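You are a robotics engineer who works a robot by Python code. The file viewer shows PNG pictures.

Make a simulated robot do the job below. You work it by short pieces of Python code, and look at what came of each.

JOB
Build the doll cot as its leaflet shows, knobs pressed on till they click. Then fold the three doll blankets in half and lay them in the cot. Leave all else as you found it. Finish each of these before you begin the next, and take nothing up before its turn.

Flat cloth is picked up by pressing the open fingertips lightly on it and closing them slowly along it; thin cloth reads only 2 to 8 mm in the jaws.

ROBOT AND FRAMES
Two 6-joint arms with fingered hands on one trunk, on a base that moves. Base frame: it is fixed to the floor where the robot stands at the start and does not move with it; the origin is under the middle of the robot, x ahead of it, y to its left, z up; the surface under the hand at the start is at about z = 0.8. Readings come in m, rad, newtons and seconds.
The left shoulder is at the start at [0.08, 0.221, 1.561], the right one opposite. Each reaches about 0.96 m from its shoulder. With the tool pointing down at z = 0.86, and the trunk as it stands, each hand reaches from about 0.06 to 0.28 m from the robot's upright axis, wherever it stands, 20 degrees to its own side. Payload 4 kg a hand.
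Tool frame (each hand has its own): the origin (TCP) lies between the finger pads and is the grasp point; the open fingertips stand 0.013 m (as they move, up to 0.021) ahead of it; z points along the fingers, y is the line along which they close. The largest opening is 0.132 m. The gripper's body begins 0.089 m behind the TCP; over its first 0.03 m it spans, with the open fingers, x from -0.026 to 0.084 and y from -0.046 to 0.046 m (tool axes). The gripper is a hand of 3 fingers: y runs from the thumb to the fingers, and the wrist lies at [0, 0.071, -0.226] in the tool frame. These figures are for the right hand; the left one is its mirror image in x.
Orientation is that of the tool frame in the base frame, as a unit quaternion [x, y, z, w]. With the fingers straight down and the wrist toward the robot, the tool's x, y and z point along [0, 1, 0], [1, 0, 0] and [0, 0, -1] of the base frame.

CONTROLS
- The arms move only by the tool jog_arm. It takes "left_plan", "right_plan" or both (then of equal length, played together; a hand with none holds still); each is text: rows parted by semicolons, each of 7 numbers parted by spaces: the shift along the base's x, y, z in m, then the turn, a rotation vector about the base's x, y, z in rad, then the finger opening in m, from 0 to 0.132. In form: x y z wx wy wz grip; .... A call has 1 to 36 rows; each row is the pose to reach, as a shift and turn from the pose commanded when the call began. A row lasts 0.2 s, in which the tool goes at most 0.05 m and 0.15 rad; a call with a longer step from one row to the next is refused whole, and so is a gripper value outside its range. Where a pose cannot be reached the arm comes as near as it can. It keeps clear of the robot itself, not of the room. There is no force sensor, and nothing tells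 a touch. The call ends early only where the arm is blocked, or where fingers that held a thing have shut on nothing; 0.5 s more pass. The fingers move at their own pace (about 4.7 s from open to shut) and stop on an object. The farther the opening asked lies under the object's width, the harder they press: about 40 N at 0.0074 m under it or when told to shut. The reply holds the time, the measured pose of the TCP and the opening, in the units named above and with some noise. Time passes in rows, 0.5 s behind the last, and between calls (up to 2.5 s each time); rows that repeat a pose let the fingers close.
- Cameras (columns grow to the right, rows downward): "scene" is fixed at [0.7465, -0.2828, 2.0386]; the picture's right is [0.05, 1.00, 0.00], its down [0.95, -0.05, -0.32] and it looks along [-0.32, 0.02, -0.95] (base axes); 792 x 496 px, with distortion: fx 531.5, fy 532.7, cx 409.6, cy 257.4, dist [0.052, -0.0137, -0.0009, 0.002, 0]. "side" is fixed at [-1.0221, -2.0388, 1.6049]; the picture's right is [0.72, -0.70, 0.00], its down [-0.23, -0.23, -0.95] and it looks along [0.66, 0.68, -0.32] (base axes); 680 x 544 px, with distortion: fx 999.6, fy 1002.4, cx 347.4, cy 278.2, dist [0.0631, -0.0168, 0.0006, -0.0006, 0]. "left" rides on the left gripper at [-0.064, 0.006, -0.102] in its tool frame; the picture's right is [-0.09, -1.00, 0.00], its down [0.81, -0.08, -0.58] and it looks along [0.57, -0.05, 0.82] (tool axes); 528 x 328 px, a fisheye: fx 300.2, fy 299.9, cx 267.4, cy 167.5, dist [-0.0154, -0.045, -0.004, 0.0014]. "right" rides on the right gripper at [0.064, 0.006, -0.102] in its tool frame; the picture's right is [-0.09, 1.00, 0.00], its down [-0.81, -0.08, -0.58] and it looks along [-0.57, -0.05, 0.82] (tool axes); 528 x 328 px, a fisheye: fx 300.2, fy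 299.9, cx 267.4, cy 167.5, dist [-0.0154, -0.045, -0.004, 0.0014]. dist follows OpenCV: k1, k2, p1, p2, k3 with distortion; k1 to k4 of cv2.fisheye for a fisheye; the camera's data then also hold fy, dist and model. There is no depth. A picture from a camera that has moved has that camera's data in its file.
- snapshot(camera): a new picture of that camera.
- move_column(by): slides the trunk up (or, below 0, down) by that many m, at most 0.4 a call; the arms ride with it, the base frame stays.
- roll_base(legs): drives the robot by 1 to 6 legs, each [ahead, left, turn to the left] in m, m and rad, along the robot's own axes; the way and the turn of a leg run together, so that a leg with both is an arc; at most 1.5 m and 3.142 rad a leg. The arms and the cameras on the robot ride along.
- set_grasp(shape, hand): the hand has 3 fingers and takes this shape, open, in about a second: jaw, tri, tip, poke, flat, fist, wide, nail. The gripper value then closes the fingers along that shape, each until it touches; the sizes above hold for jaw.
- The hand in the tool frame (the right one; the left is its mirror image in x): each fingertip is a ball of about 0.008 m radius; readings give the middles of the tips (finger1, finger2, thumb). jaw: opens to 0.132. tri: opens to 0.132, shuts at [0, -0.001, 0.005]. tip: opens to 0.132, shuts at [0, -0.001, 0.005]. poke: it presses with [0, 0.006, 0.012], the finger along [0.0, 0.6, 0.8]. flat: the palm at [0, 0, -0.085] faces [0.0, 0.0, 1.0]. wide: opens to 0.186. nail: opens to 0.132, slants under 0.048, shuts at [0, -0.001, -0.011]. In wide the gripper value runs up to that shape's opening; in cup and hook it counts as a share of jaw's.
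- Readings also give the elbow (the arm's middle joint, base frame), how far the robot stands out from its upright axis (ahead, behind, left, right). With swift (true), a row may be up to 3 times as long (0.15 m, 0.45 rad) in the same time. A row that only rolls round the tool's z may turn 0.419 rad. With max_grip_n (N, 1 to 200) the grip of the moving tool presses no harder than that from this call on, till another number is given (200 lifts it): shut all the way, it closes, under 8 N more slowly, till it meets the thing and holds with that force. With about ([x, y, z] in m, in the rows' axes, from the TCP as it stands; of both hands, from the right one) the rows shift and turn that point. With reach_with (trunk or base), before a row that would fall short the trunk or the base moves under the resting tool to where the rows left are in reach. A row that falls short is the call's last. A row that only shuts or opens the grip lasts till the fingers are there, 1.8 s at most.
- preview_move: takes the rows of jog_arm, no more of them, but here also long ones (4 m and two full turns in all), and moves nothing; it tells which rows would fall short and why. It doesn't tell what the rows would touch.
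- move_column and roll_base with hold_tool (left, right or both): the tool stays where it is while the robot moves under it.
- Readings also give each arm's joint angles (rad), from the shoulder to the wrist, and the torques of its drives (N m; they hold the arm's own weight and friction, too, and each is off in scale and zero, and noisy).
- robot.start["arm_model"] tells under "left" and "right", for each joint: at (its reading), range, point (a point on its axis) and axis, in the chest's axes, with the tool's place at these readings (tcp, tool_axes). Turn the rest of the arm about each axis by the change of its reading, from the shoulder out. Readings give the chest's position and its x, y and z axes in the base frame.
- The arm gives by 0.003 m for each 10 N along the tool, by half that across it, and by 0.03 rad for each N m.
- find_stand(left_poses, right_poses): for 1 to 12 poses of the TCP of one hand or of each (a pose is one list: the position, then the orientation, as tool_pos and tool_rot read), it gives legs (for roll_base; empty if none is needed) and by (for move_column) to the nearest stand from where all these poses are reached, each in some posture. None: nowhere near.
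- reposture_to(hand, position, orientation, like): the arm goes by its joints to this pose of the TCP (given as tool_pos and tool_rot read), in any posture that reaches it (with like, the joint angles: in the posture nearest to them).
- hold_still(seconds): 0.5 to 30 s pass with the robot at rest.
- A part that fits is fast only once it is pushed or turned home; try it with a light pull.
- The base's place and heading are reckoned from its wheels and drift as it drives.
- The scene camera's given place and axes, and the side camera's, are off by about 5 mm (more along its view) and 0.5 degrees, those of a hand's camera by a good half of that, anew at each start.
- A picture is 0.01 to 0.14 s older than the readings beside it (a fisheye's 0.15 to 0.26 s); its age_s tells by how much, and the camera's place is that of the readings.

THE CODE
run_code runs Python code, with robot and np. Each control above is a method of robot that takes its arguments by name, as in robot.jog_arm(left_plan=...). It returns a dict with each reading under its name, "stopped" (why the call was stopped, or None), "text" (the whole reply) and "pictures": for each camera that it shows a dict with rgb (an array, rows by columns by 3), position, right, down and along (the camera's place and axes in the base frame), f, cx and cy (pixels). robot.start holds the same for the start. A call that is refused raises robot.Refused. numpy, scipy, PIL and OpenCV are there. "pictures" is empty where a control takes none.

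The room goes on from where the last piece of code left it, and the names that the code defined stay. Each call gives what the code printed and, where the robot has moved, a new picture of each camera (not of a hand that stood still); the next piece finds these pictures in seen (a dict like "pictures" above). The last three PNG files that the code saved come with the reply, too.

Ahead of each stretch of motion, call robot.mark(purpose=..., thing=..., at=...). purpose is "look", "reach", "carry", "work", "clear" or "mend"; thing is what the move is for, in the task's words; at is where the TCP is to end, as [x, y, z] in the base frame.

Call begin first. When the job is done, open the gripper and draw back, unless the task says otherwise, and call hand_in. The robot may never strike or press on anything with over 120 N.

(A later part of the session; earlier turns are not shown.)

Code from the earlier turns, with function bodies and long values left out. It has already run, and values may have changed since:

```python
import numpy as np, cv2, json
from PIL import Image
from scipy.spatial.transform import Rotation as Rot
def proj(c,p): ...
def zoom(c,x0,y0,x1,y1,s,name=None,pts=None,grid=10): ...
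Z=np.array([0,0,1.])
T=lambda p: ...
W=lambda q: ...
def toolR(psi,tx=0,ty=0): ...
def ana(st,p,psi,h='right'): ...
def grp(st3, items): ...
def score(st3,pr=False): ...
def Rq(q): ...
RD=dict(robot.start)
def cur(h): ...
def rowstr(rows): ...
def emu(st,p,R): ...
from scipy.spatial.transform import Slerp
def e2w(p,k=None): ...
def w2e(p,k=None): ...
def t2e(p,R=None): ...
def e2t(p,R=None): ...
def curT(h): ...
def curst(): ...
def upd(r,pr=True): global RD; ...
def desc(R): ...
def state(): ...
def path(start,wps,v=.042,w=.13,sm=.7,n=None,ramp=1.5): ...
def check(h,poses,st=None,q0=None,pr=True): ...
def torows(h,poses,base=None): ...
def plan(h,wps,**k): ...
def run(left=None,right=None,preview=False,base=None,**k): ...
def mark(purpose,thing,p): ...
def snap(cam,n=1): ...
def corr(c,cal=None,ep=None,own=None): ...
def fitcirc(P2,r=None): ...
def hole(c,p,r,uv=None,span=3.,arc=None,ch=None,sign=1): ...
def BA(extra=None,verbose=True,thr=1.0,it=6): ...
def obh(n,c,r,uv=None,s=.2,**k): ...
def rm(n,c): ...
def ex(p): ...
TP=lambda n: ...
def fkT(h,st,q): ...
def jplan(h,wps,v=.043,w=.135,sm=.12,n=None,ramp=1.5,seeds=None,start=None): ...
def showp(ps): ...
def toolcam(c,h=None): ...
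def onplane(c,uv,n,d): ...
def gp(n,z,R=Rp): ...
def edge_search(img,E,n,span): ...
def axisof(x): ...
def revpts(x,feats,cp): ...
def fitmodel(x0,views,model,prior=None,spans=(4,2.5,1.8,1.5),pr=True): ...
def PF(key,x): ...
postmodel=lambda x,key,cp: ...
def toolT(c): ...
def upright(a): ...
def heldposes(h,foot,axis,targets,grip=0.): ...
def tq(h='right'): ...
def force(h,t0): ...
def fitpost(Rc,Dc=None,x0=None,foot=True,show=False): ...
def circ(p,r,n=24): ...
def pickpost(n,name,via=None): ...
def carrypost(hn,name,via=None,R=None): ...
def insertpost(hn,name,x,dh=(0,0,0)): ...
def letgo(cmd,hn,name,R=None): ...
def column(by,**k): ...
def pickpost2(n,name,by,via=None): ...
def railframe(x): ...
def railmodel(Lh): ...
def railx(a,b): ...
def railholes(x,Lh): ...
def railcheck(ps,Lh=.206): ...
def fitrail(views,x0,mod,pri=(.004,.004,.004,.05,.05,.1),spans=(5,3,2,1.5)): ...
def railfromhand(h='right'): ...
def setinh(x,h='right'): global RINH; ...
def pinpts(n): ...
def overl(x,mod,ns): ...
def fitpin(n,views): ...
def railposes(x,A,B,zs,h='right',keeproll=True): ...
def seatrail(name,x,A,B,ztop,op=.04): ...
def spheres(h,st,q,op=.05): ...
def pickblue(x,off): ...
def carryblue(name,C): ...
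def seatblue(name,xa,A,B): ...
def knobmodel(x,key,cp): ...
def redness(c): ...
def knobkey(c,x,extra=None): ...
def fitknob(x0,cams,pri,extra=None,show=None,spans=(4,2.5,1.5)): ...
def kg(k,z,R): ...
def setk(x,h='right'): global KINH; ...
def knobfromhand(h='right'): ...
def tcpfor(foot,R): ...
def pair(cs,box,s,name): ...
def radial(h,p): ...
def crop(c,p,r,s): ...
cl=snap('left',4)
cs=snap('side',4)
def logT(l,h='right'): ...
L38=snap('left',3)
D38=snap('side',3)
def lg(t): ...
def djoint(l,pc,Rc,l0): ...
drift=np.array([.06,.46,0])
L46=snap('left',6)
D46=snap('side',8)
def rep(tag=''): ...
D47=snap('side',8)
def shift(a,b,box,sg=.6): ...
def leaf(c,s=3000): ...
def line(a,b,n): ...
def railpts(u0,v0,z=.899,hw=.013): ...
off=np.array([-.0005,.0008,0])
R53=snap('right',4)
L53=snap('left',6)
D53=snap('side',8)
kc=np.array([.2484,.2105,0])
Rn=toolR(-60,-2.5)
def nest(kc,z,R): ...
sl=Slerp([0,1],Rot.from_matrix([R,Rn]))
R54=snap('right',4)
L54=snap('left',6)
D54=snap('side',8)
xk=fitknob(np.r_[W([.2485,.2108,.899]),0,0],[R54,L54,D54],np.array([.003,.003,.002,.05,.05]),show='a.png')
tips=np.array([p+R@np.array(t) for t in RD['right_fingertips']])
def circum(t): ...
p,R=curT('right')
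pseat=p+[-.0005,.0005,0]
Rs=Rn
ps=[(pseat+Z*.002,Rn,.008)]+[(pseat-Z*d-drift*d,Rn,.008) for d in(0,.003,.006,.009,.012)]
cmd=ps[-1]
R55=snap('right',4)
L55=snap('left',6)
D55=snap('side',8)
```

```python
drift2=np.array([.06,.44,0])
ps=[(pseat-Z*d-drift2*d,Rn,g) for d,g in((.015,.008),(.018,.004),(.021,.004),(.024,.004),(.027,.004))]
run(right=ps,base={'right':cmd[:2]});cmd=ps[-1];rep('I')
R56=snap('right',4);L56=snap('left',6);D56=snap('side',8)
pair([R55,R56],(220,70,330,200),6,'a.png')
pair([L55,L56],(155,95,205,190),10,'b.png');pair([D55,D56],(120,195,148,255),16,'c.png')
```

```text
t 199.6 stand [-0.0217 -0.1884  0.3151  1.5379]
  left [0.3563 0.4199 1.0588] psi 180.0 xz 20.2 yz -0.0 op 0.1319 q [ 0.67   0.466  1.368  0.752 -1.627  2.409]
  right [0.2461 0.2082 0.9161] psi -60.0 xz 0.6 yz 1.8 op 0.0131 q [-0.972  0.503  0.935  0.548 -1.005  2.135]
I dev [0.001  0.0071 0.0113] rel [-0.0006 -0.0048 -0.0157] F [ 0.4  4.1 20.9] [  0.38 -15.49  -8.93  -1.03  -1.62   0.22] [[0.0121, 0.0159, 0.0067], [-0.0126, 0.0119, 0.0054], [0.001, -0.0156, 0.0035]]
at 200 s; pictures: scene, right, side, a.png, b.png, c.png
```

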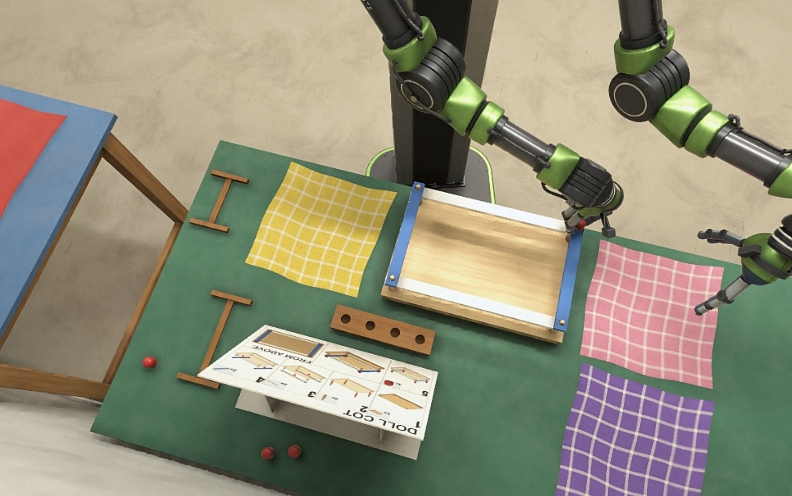

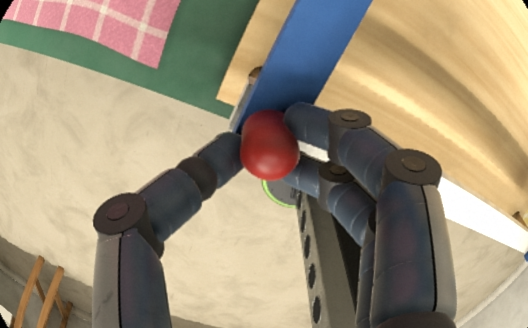

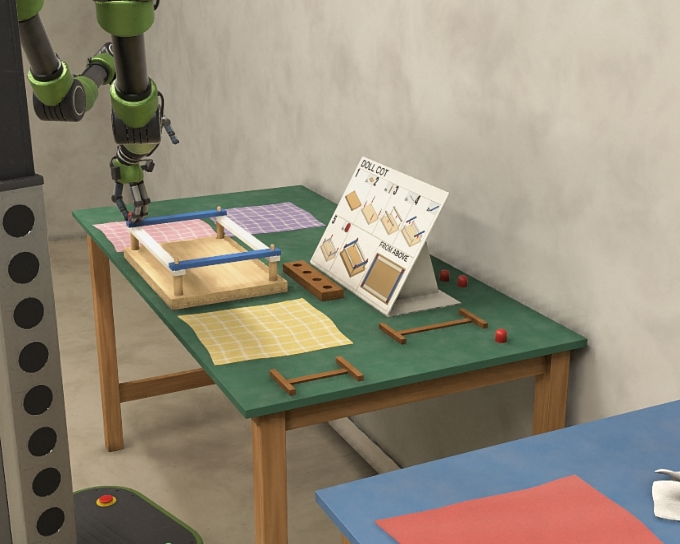

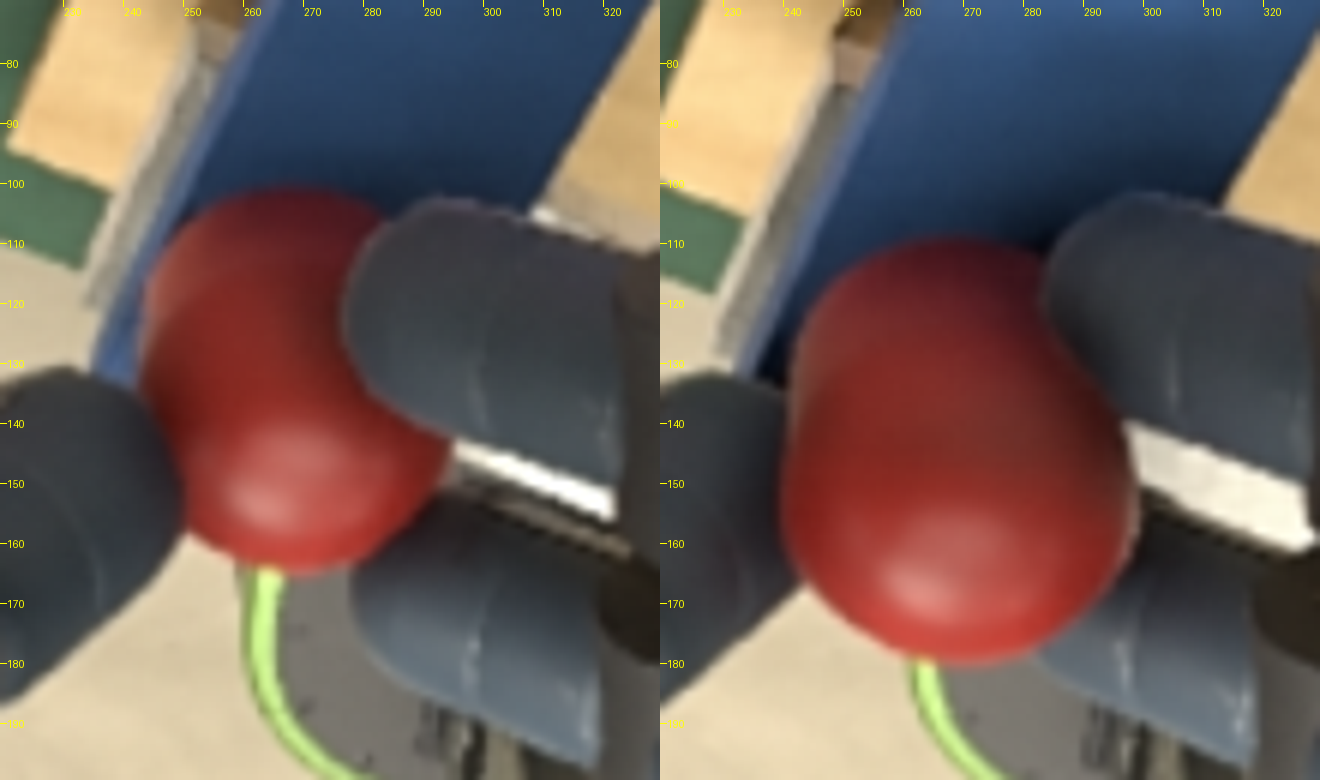

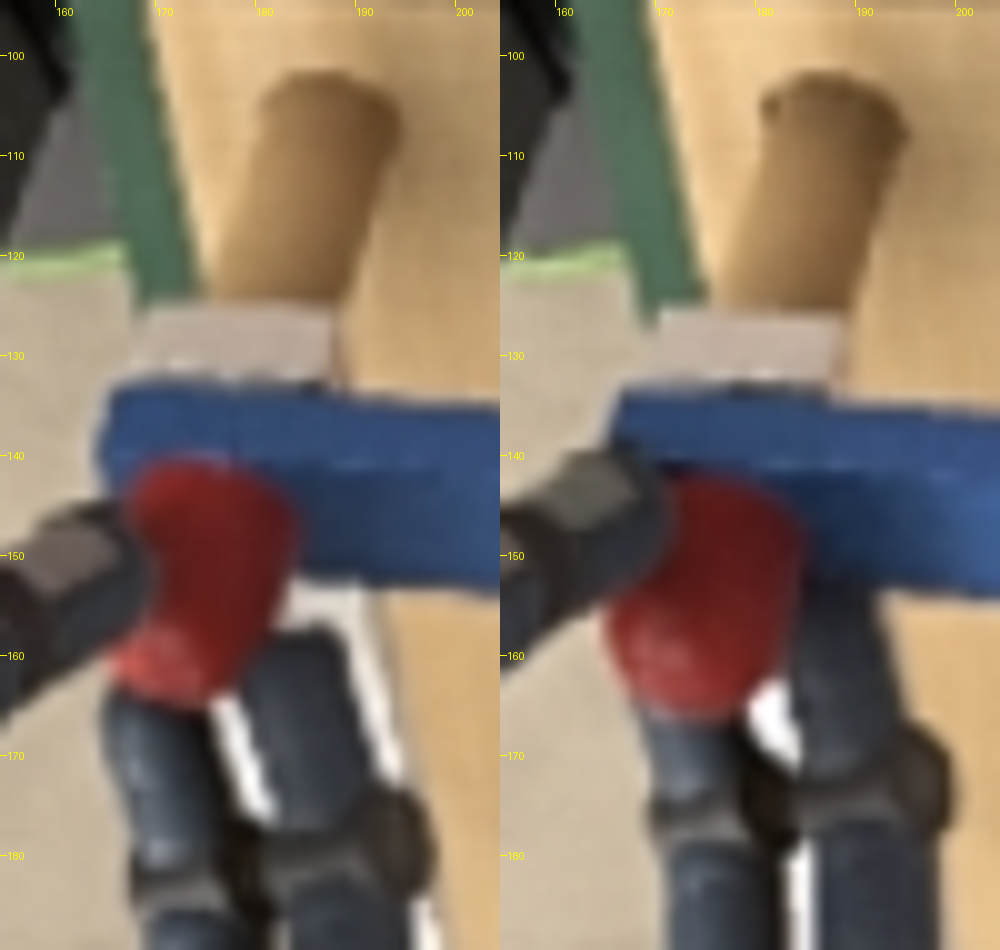

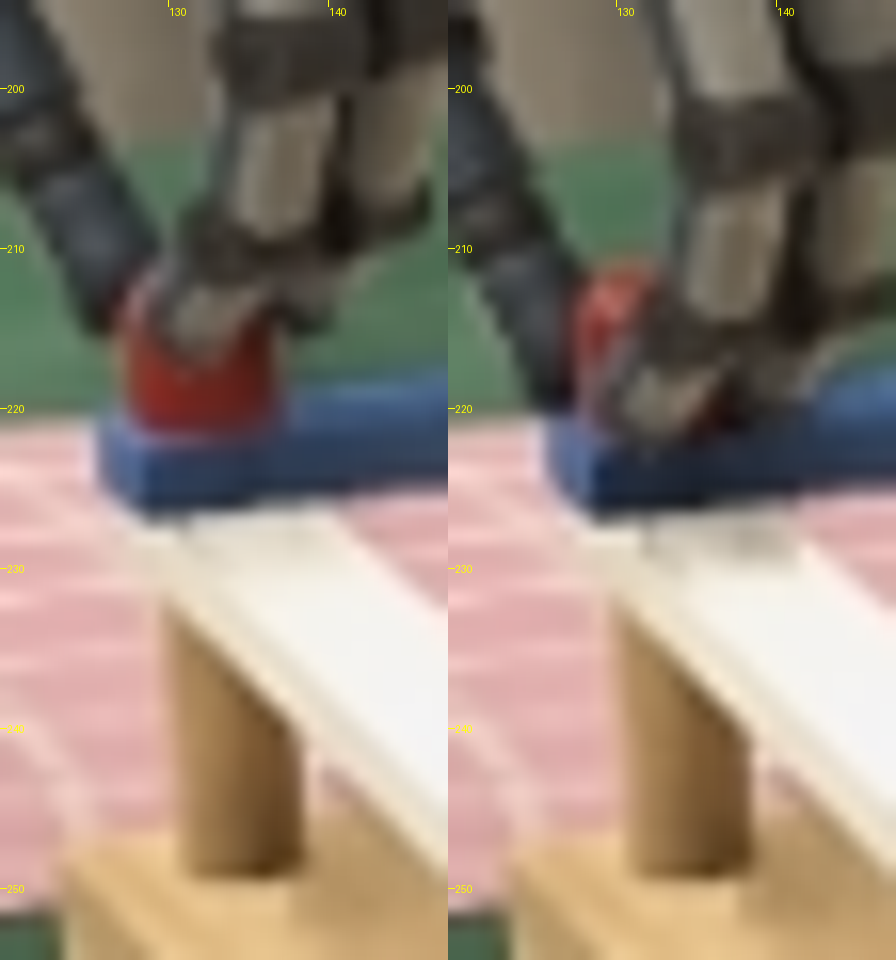

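```python
def ballpts(k,cen,r=.008,n=20):
    d=cen-k['position'];d/=np.linalg.norm(d);a=np.cross(d,Z);a/=np.linalg.norm(a);b=np.cross(d,a);t=np.linspace(0,2*np.pi,n,endpoint=False)
    return cen+r*(np.cos(t)[:,None]*a+np.sin(t)[:,None]*b)
def tipsW(l):
    p,R=logT(l);return [W(p+R@np.array(t)) for t in l['right_fingertips']]
ims=[];ims2=[]
for c,c2,t in((D56,L56,199.6),(D53,L53,190.6),(D46,L46,180.0)):
    k=corr(c);tp=tipsW(lg(t));print([T(x).round(4) for x in tp])
    pts=np.concatenate([ballpts(k,x) for x in tp]);im=np.clip((c['rgb']/255.)**.6*255,0,255).astype(np.uint8)
    ims.append((zoom(im,118,203,148,229,19,pts=proj(k,pts)),zoom(im,118,203,148,229,19)))
    k=corr(c2);pts=np.concatenate([ballpts(k,x) for x in tp]);im=np.clip((c2['rgb']/255.)**.6*255,0,255).astype(np.uint8)
    ims2.append((zoom(im,150,125,200,180,11.4,pts=proj(k,pts)),zoom(im,150,125,200,180,11.4)))
for L_,n in((ims,'a.png'),(ims2,'b.png')):
    w,h=L_[0][0].size;o=Image.new('RGB',(w*3,h*2))
    for i,(a,b) in enumerate(L_): o.paste(a,(w*i,0));o.paste(b,(w*i,h))
    o.save(n)
k=corr(R56);pts=np.concatenate([ballpts(k,x) for x in tipsW(lg(199.6))]);im=np.clip((R56['rgb']/255.)**.5*255,0,255).astype(np.uint8)
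zoom(im,200,70,350,210,8,'c.png',pts=proj(k,pts))
```

```text
[array([0.2647, 0.2003, 0.91  ]), array([0.2413, 0.1915, 0.9109]), array([0.2393, 0.2221, 0.9121])]
[array([0.2696, 0.2   , 0.9137]), array([0.2483, 0.1882, 0.9159]), array([0.2337, 0.2376, 0.9053])]
[array([0.2661, 0.2073, 0.9321]), array([0.2445, 0.1966, 0.9337]), array([0.2421, 0.2257, 0.9353])]
at 200 s; pictures: a.png, b.png, c.png
```

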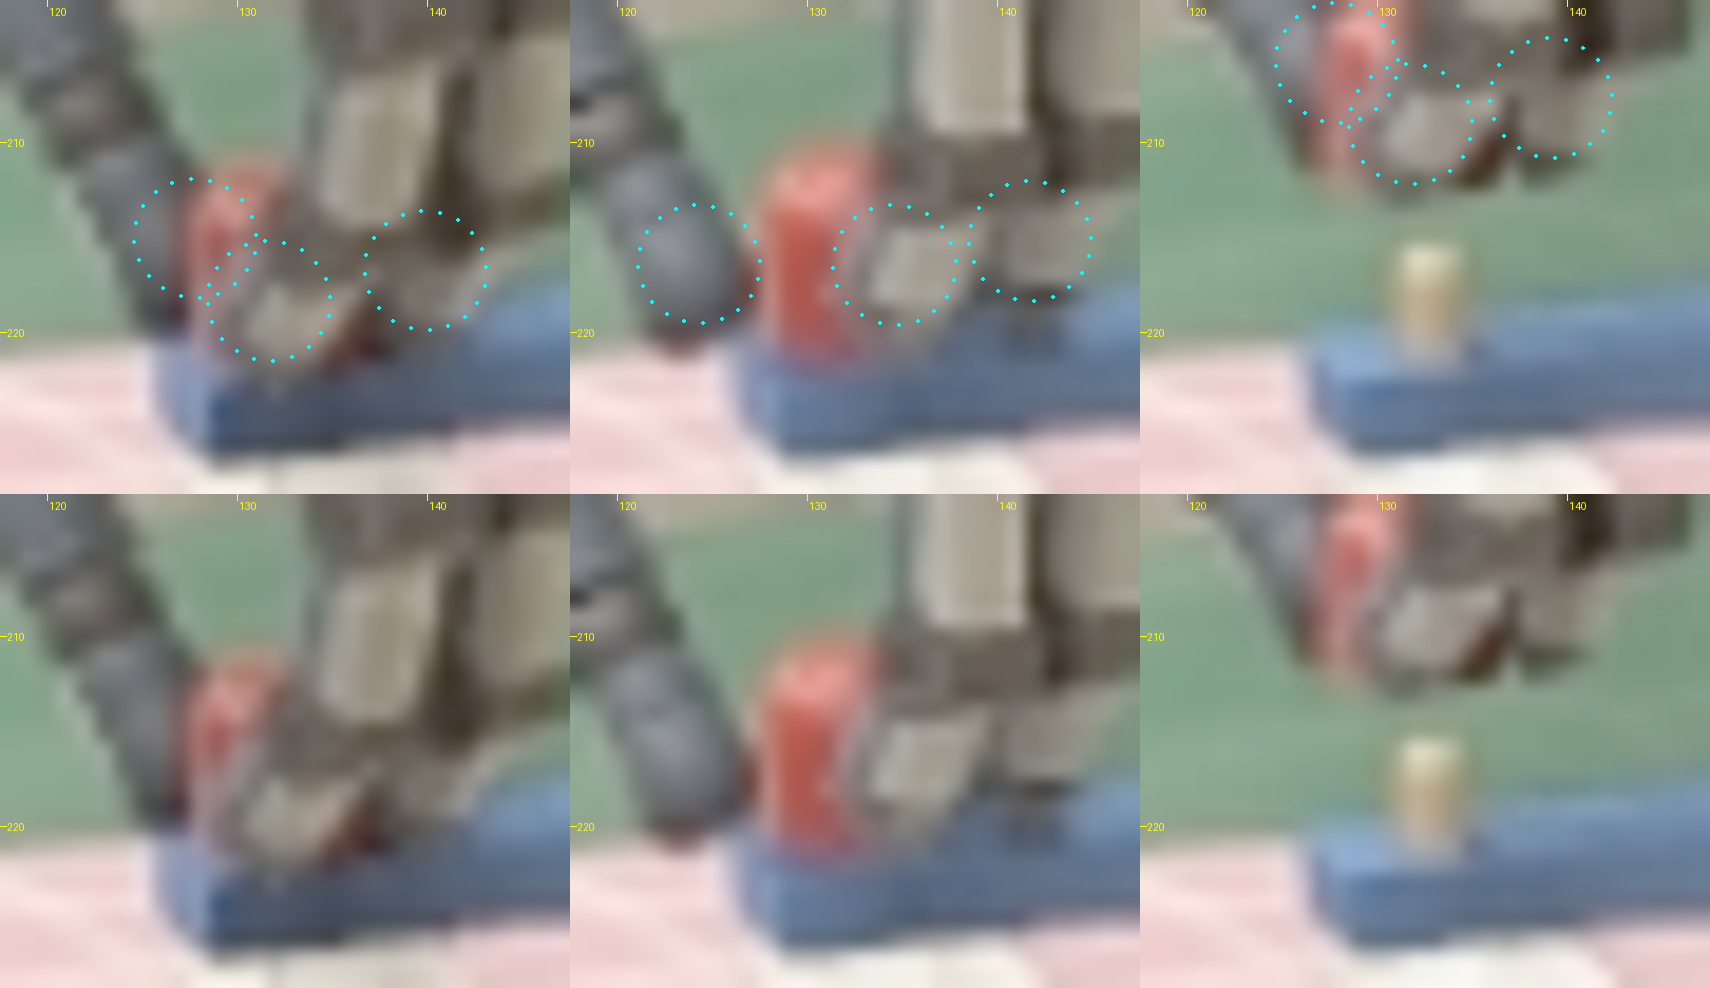

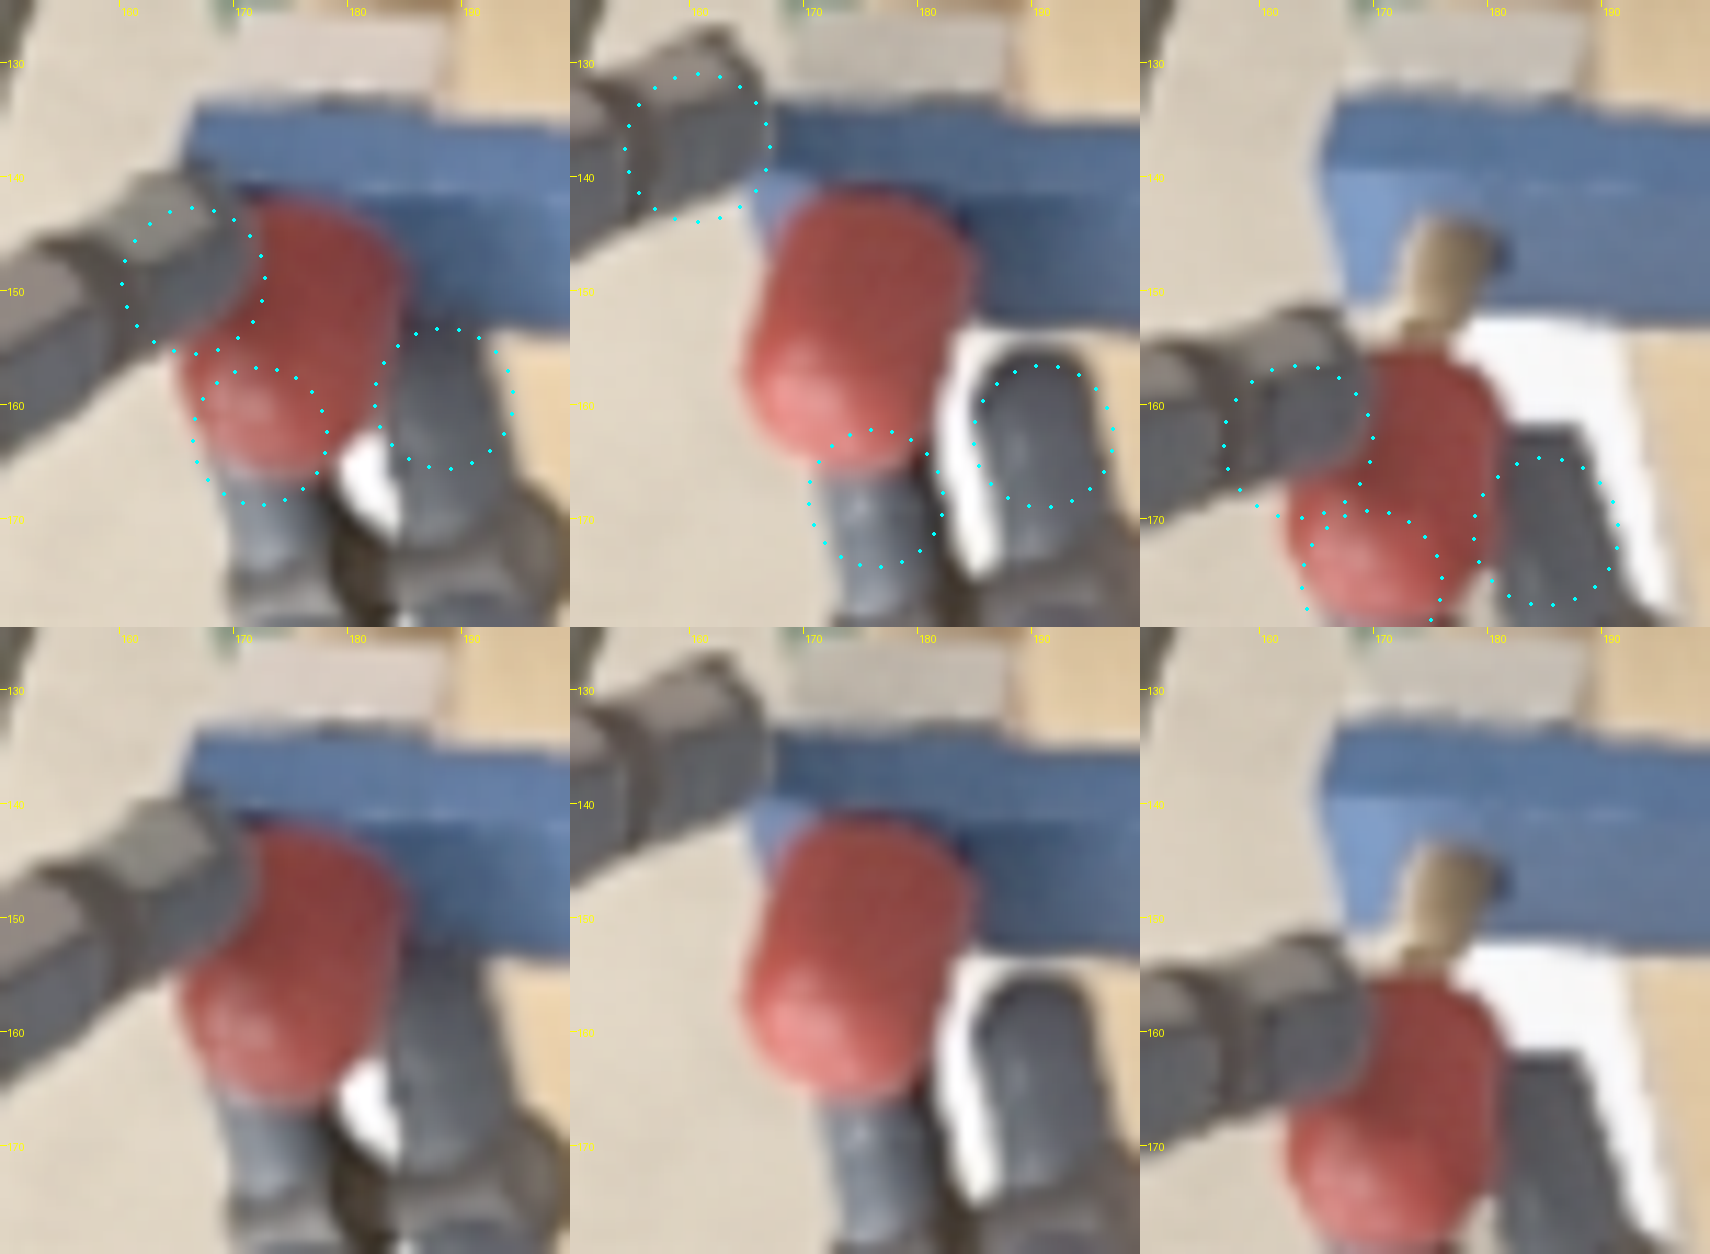

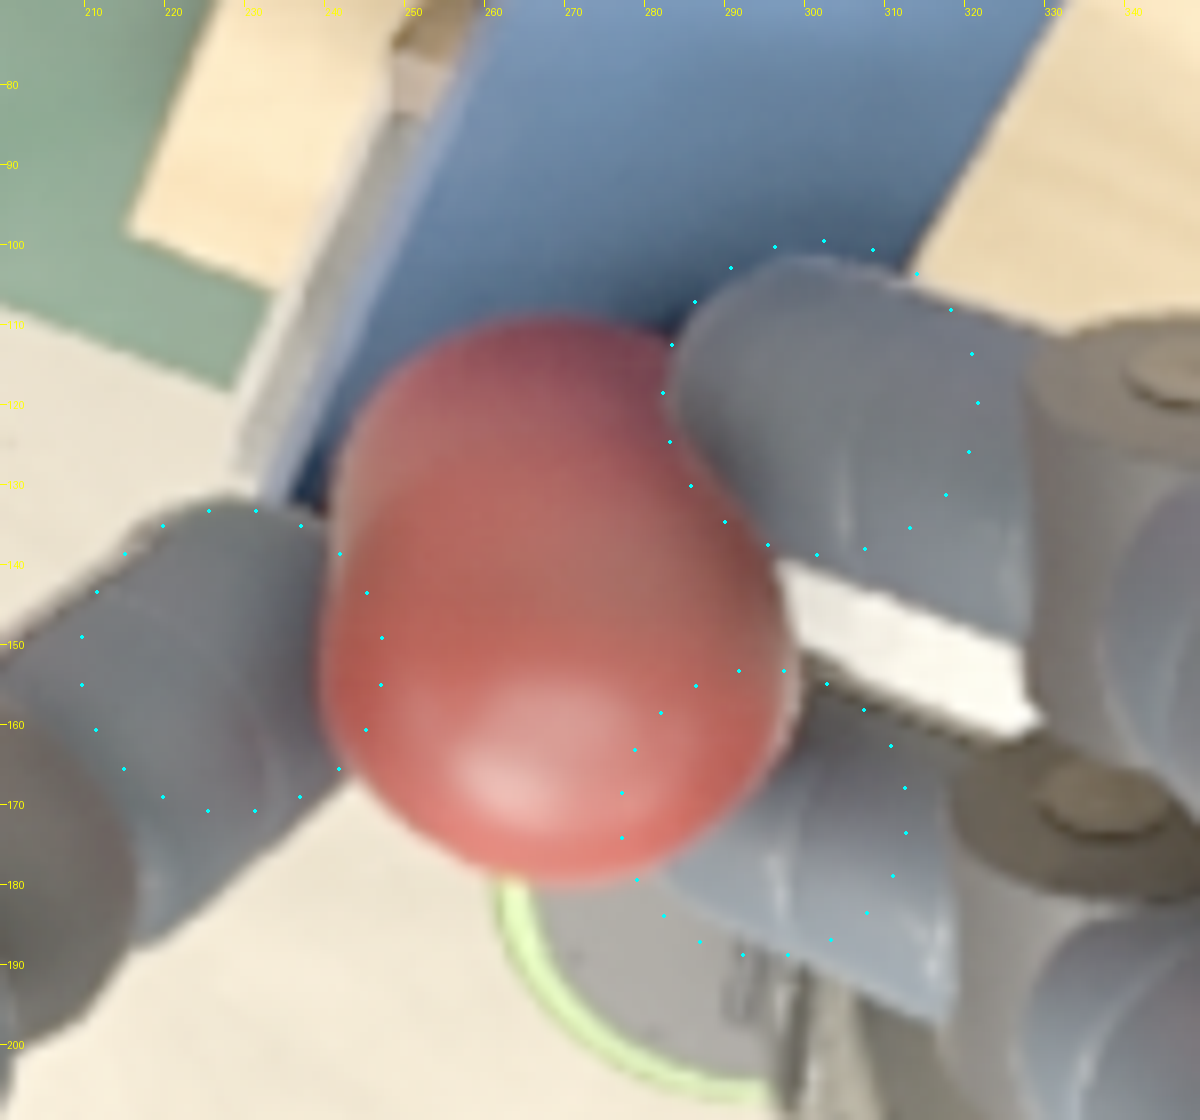

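```python
xk=fitknob(np.r_[W([.2485,.2085,.8985]),0,0],[R56,L56],np.array([.003,.003,.002,.08,.08]),show='a.png');print(T(xk[:3]),T(axisof(xk)))
p,R=curT('right');kf=T(xk[:3])
pn=p+np.array([.2484-kf[0],.2108-kf[1],0.]);pn[2]=.9168;print(pn)
mark('work','first knob: ease off and check it with a light pull',pn+Z*.004)
ps=[(cmd[0]+(pn-cmd[0])*f,Rn,.004) for f in(.35,.7,1.)]+[(pn+Z*d,Rn,.004) for d in(.002,.004)]
run(right=ps,base={'right':cmd[:2]});cmd=ps[-1];rep('J')
R57=snap('right',4);L57=snap('left',6);D57=snap('side',8)
c=D57;print('blue near',shift(D47,c,(146,214,170,226)),'blue end',shift(D47,c,(123,223,145,230)),'white',shift(D47,c,(140,232,160,250)))
pair([L54,L56,L57],(155,95,205,190),10,'b.png');pair([D54,D56,D57],(120,195,148,255),16,'c.png')
```

```text
fit [ 0.3001  0.1208  0.8984 -0.0265 -0.0432] sd [0.0001 0.0001 0.0003 0.0167 0.0095] med res 0.55 105
[0.2479 0.2079 0.8984] [-0.0118 -0.0492  0.9987]
[0.2467 0.2111 0.9168]
t 201.4 stand [-0.0206 -0.1875  0.315   1.5379]
  left [0.3565 0.4199 1.0587] psi 180.0 xz 20.2 yz -0.0 op 0.1319 q [ 0.67   0.464  1.372  0.752 -1.628  2.41 ]
  right [0.2464 0.2115 0.9201] psi -60.0 xz -0.0 yz 2.4 op 0.0115 q [-0.976  0.522  0.918  0.541 -1.019  2.147]
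J dev [-0.0003  0.0004 -0.0007] rel [-0.0004 -0.0014 -0.0117] F [-0.  -0.6 -2.1] [ 0.21  1.31  0.97  0.22  0.18 -0.07] [[0.0119, 0.0169, 0.0063], [-0.0126, 0.0119, 0.0054], [-0.0008, -0.0138, 0.0029]]
blue near [-0.52 -0.89] blue end [ 0.3  -1.07] white [ 0.55 -0.09]
at 201 s; pictures: scene, right, side, a.png, b.png, c.png
```

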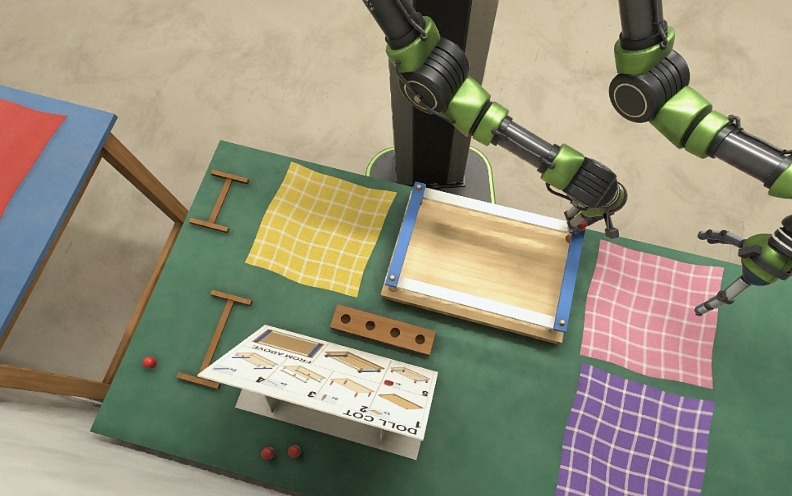

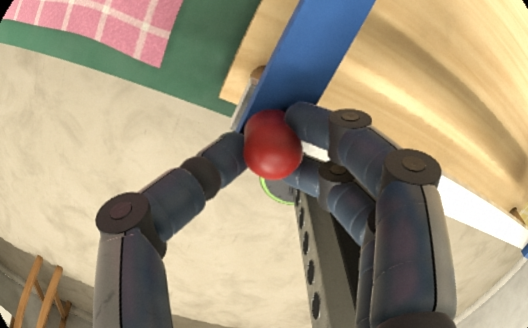

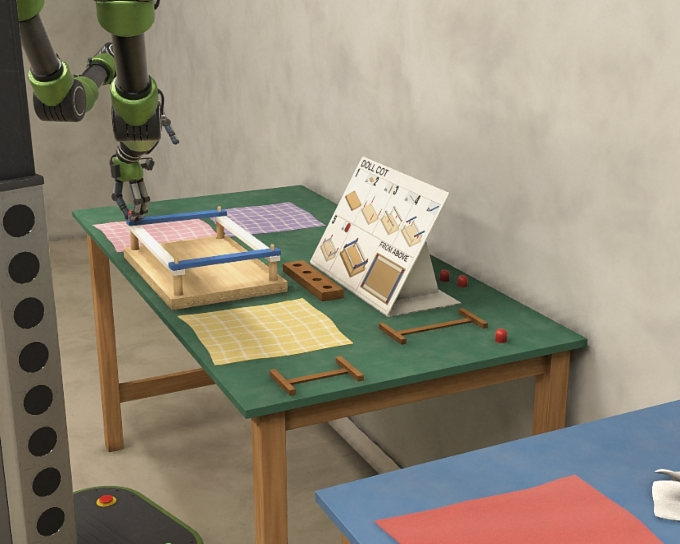

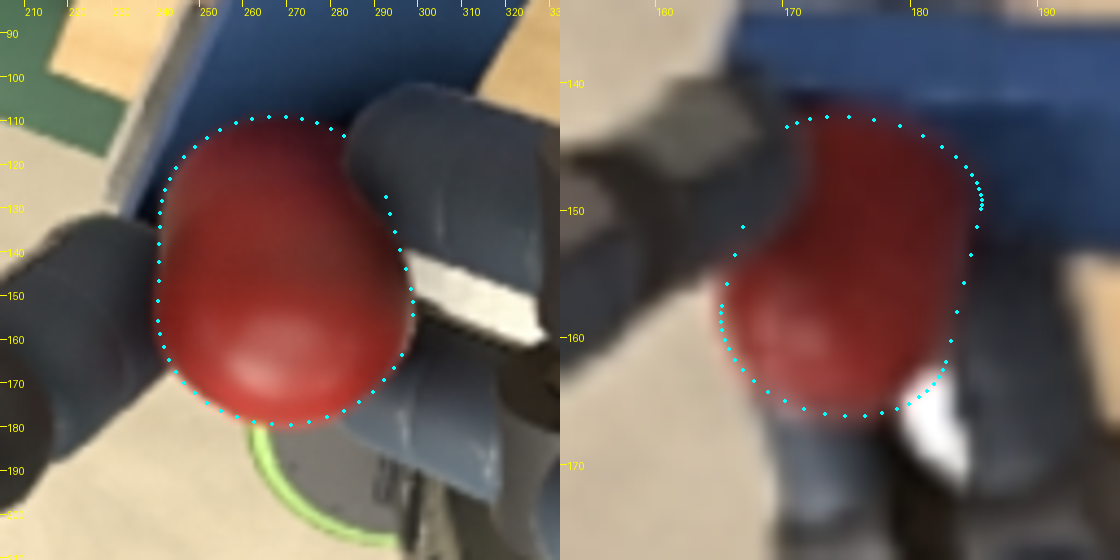

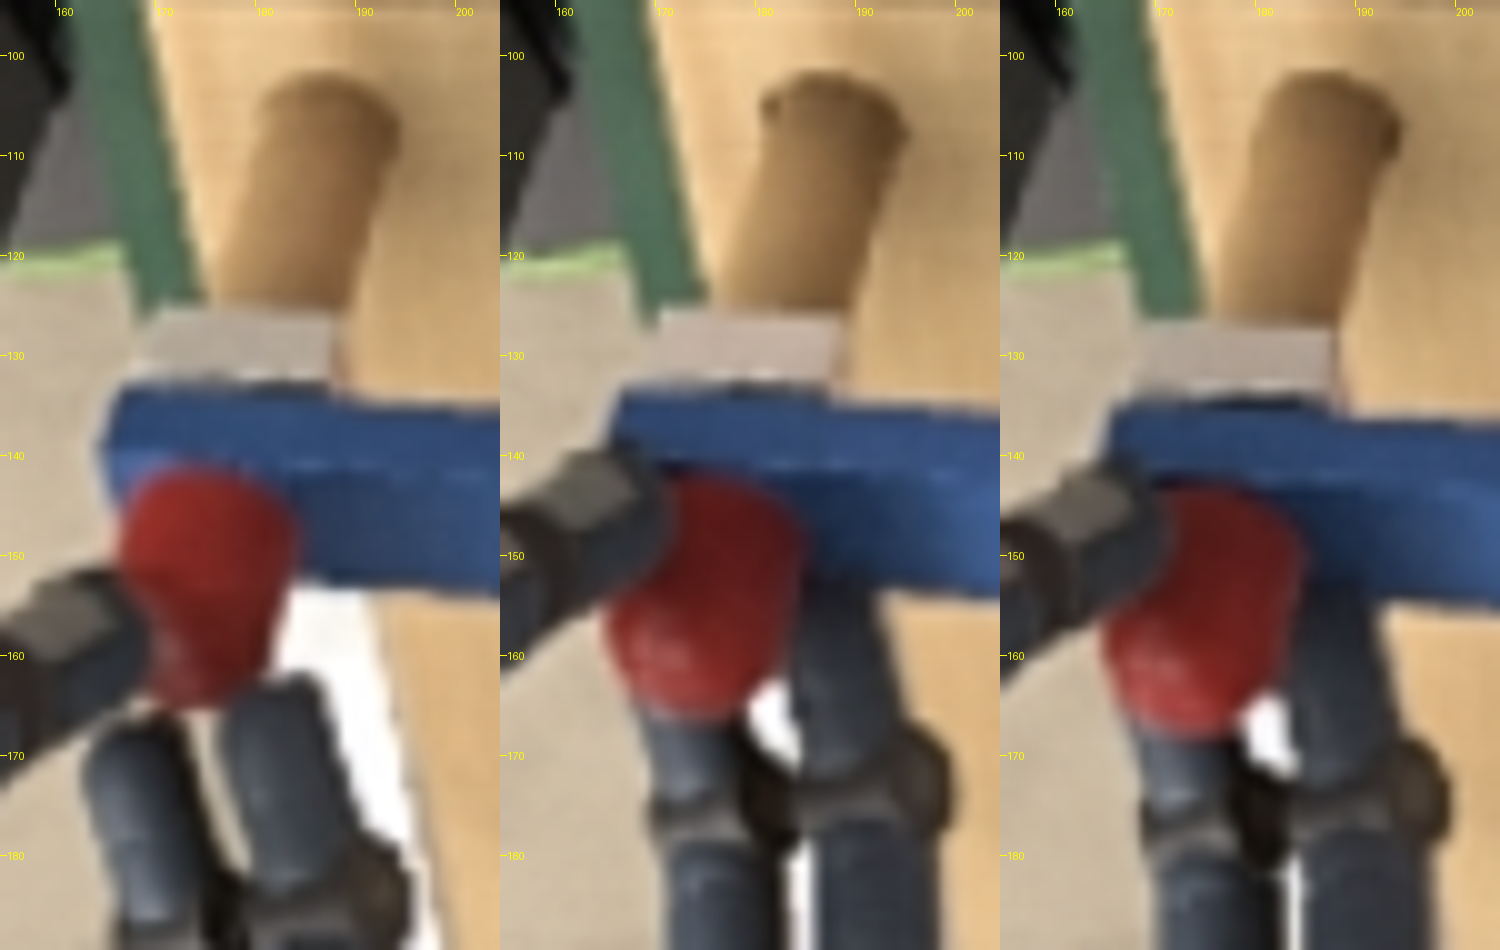

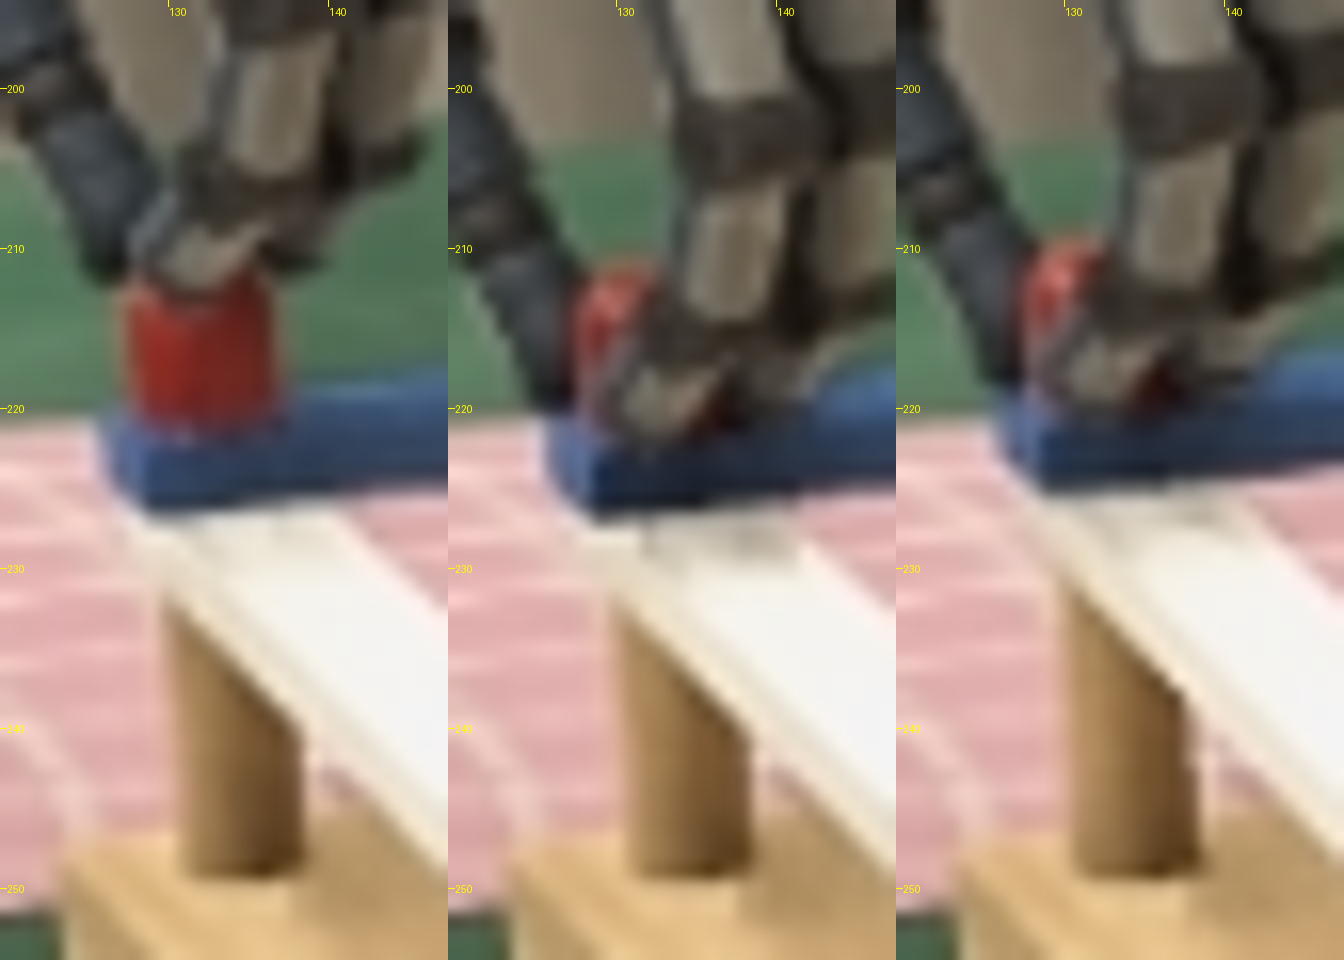

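```python
mark('clear','first knob',pn+Z*.045)
ps=[(pn+Z*d,Rn,.004) for d in(.0015,-.0008)]+[(pn-Z*.0005,Rn,.036)]+[(pn+Z*d,Rn,.036) for d in(.008,.022,.037,.045)]
run(right=ps,base={'right':cmd[:2]});cmd=ps[-1]
R58=snap('right',4);L58=snap('left',6);D58=snap('side',8);S58=snap('scene',8)
c=D58;print('blue near',shift(D47,c,(146,214,170,226)),'blue end',shift(D47,c,(123,223,145,230)),'white',shift(D47,c,(140,232,160,250)))
xk=fitknob(np.r_[W([.2485,.2108,.899]),0,0],[R58,L58,D58],np.array([.003,.003,.002,.05,.05]));print(T(xk[:3]),T(axisof(xk)))
pair([cl,L54,L58],(155,95,205,190),10,'b.png');pair([cs,D54,D58],(120,195,148,255),16,'c.png')
```

```text
t 204.2 stand [-0.0208 -0.1876  0.315   1.5379]
  left [0.3565 0.4199 1.0585] psi 180.0 xz 20.2 yz -0.0 op 0.1319 q [ 0.67   0.464  1.372  0.752 -1.628  2.41 ]
  right [0.2468 0.2111 0.9617] psi -60.0 xz 0.1 yz 2.5 op 0.0371 q [-0.976  0.494  1.087  0.501 -1.14   2.227]
blue near [0.31 0.05] blue end [-0.18  0.15] white [-0.13  0.  ]
fit [ 0.3014  0.1223  0.8973 -0.0545  0.0026] sd [0.0001 0.0001 0.0002 0.0122 0.0088] med res 0.56 177
[0.2486 0.2097 0.8973] [-0.0525 -0.0145  0.9985]
at 204 s; pictures: scene, right, side, b.png, c.png
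```

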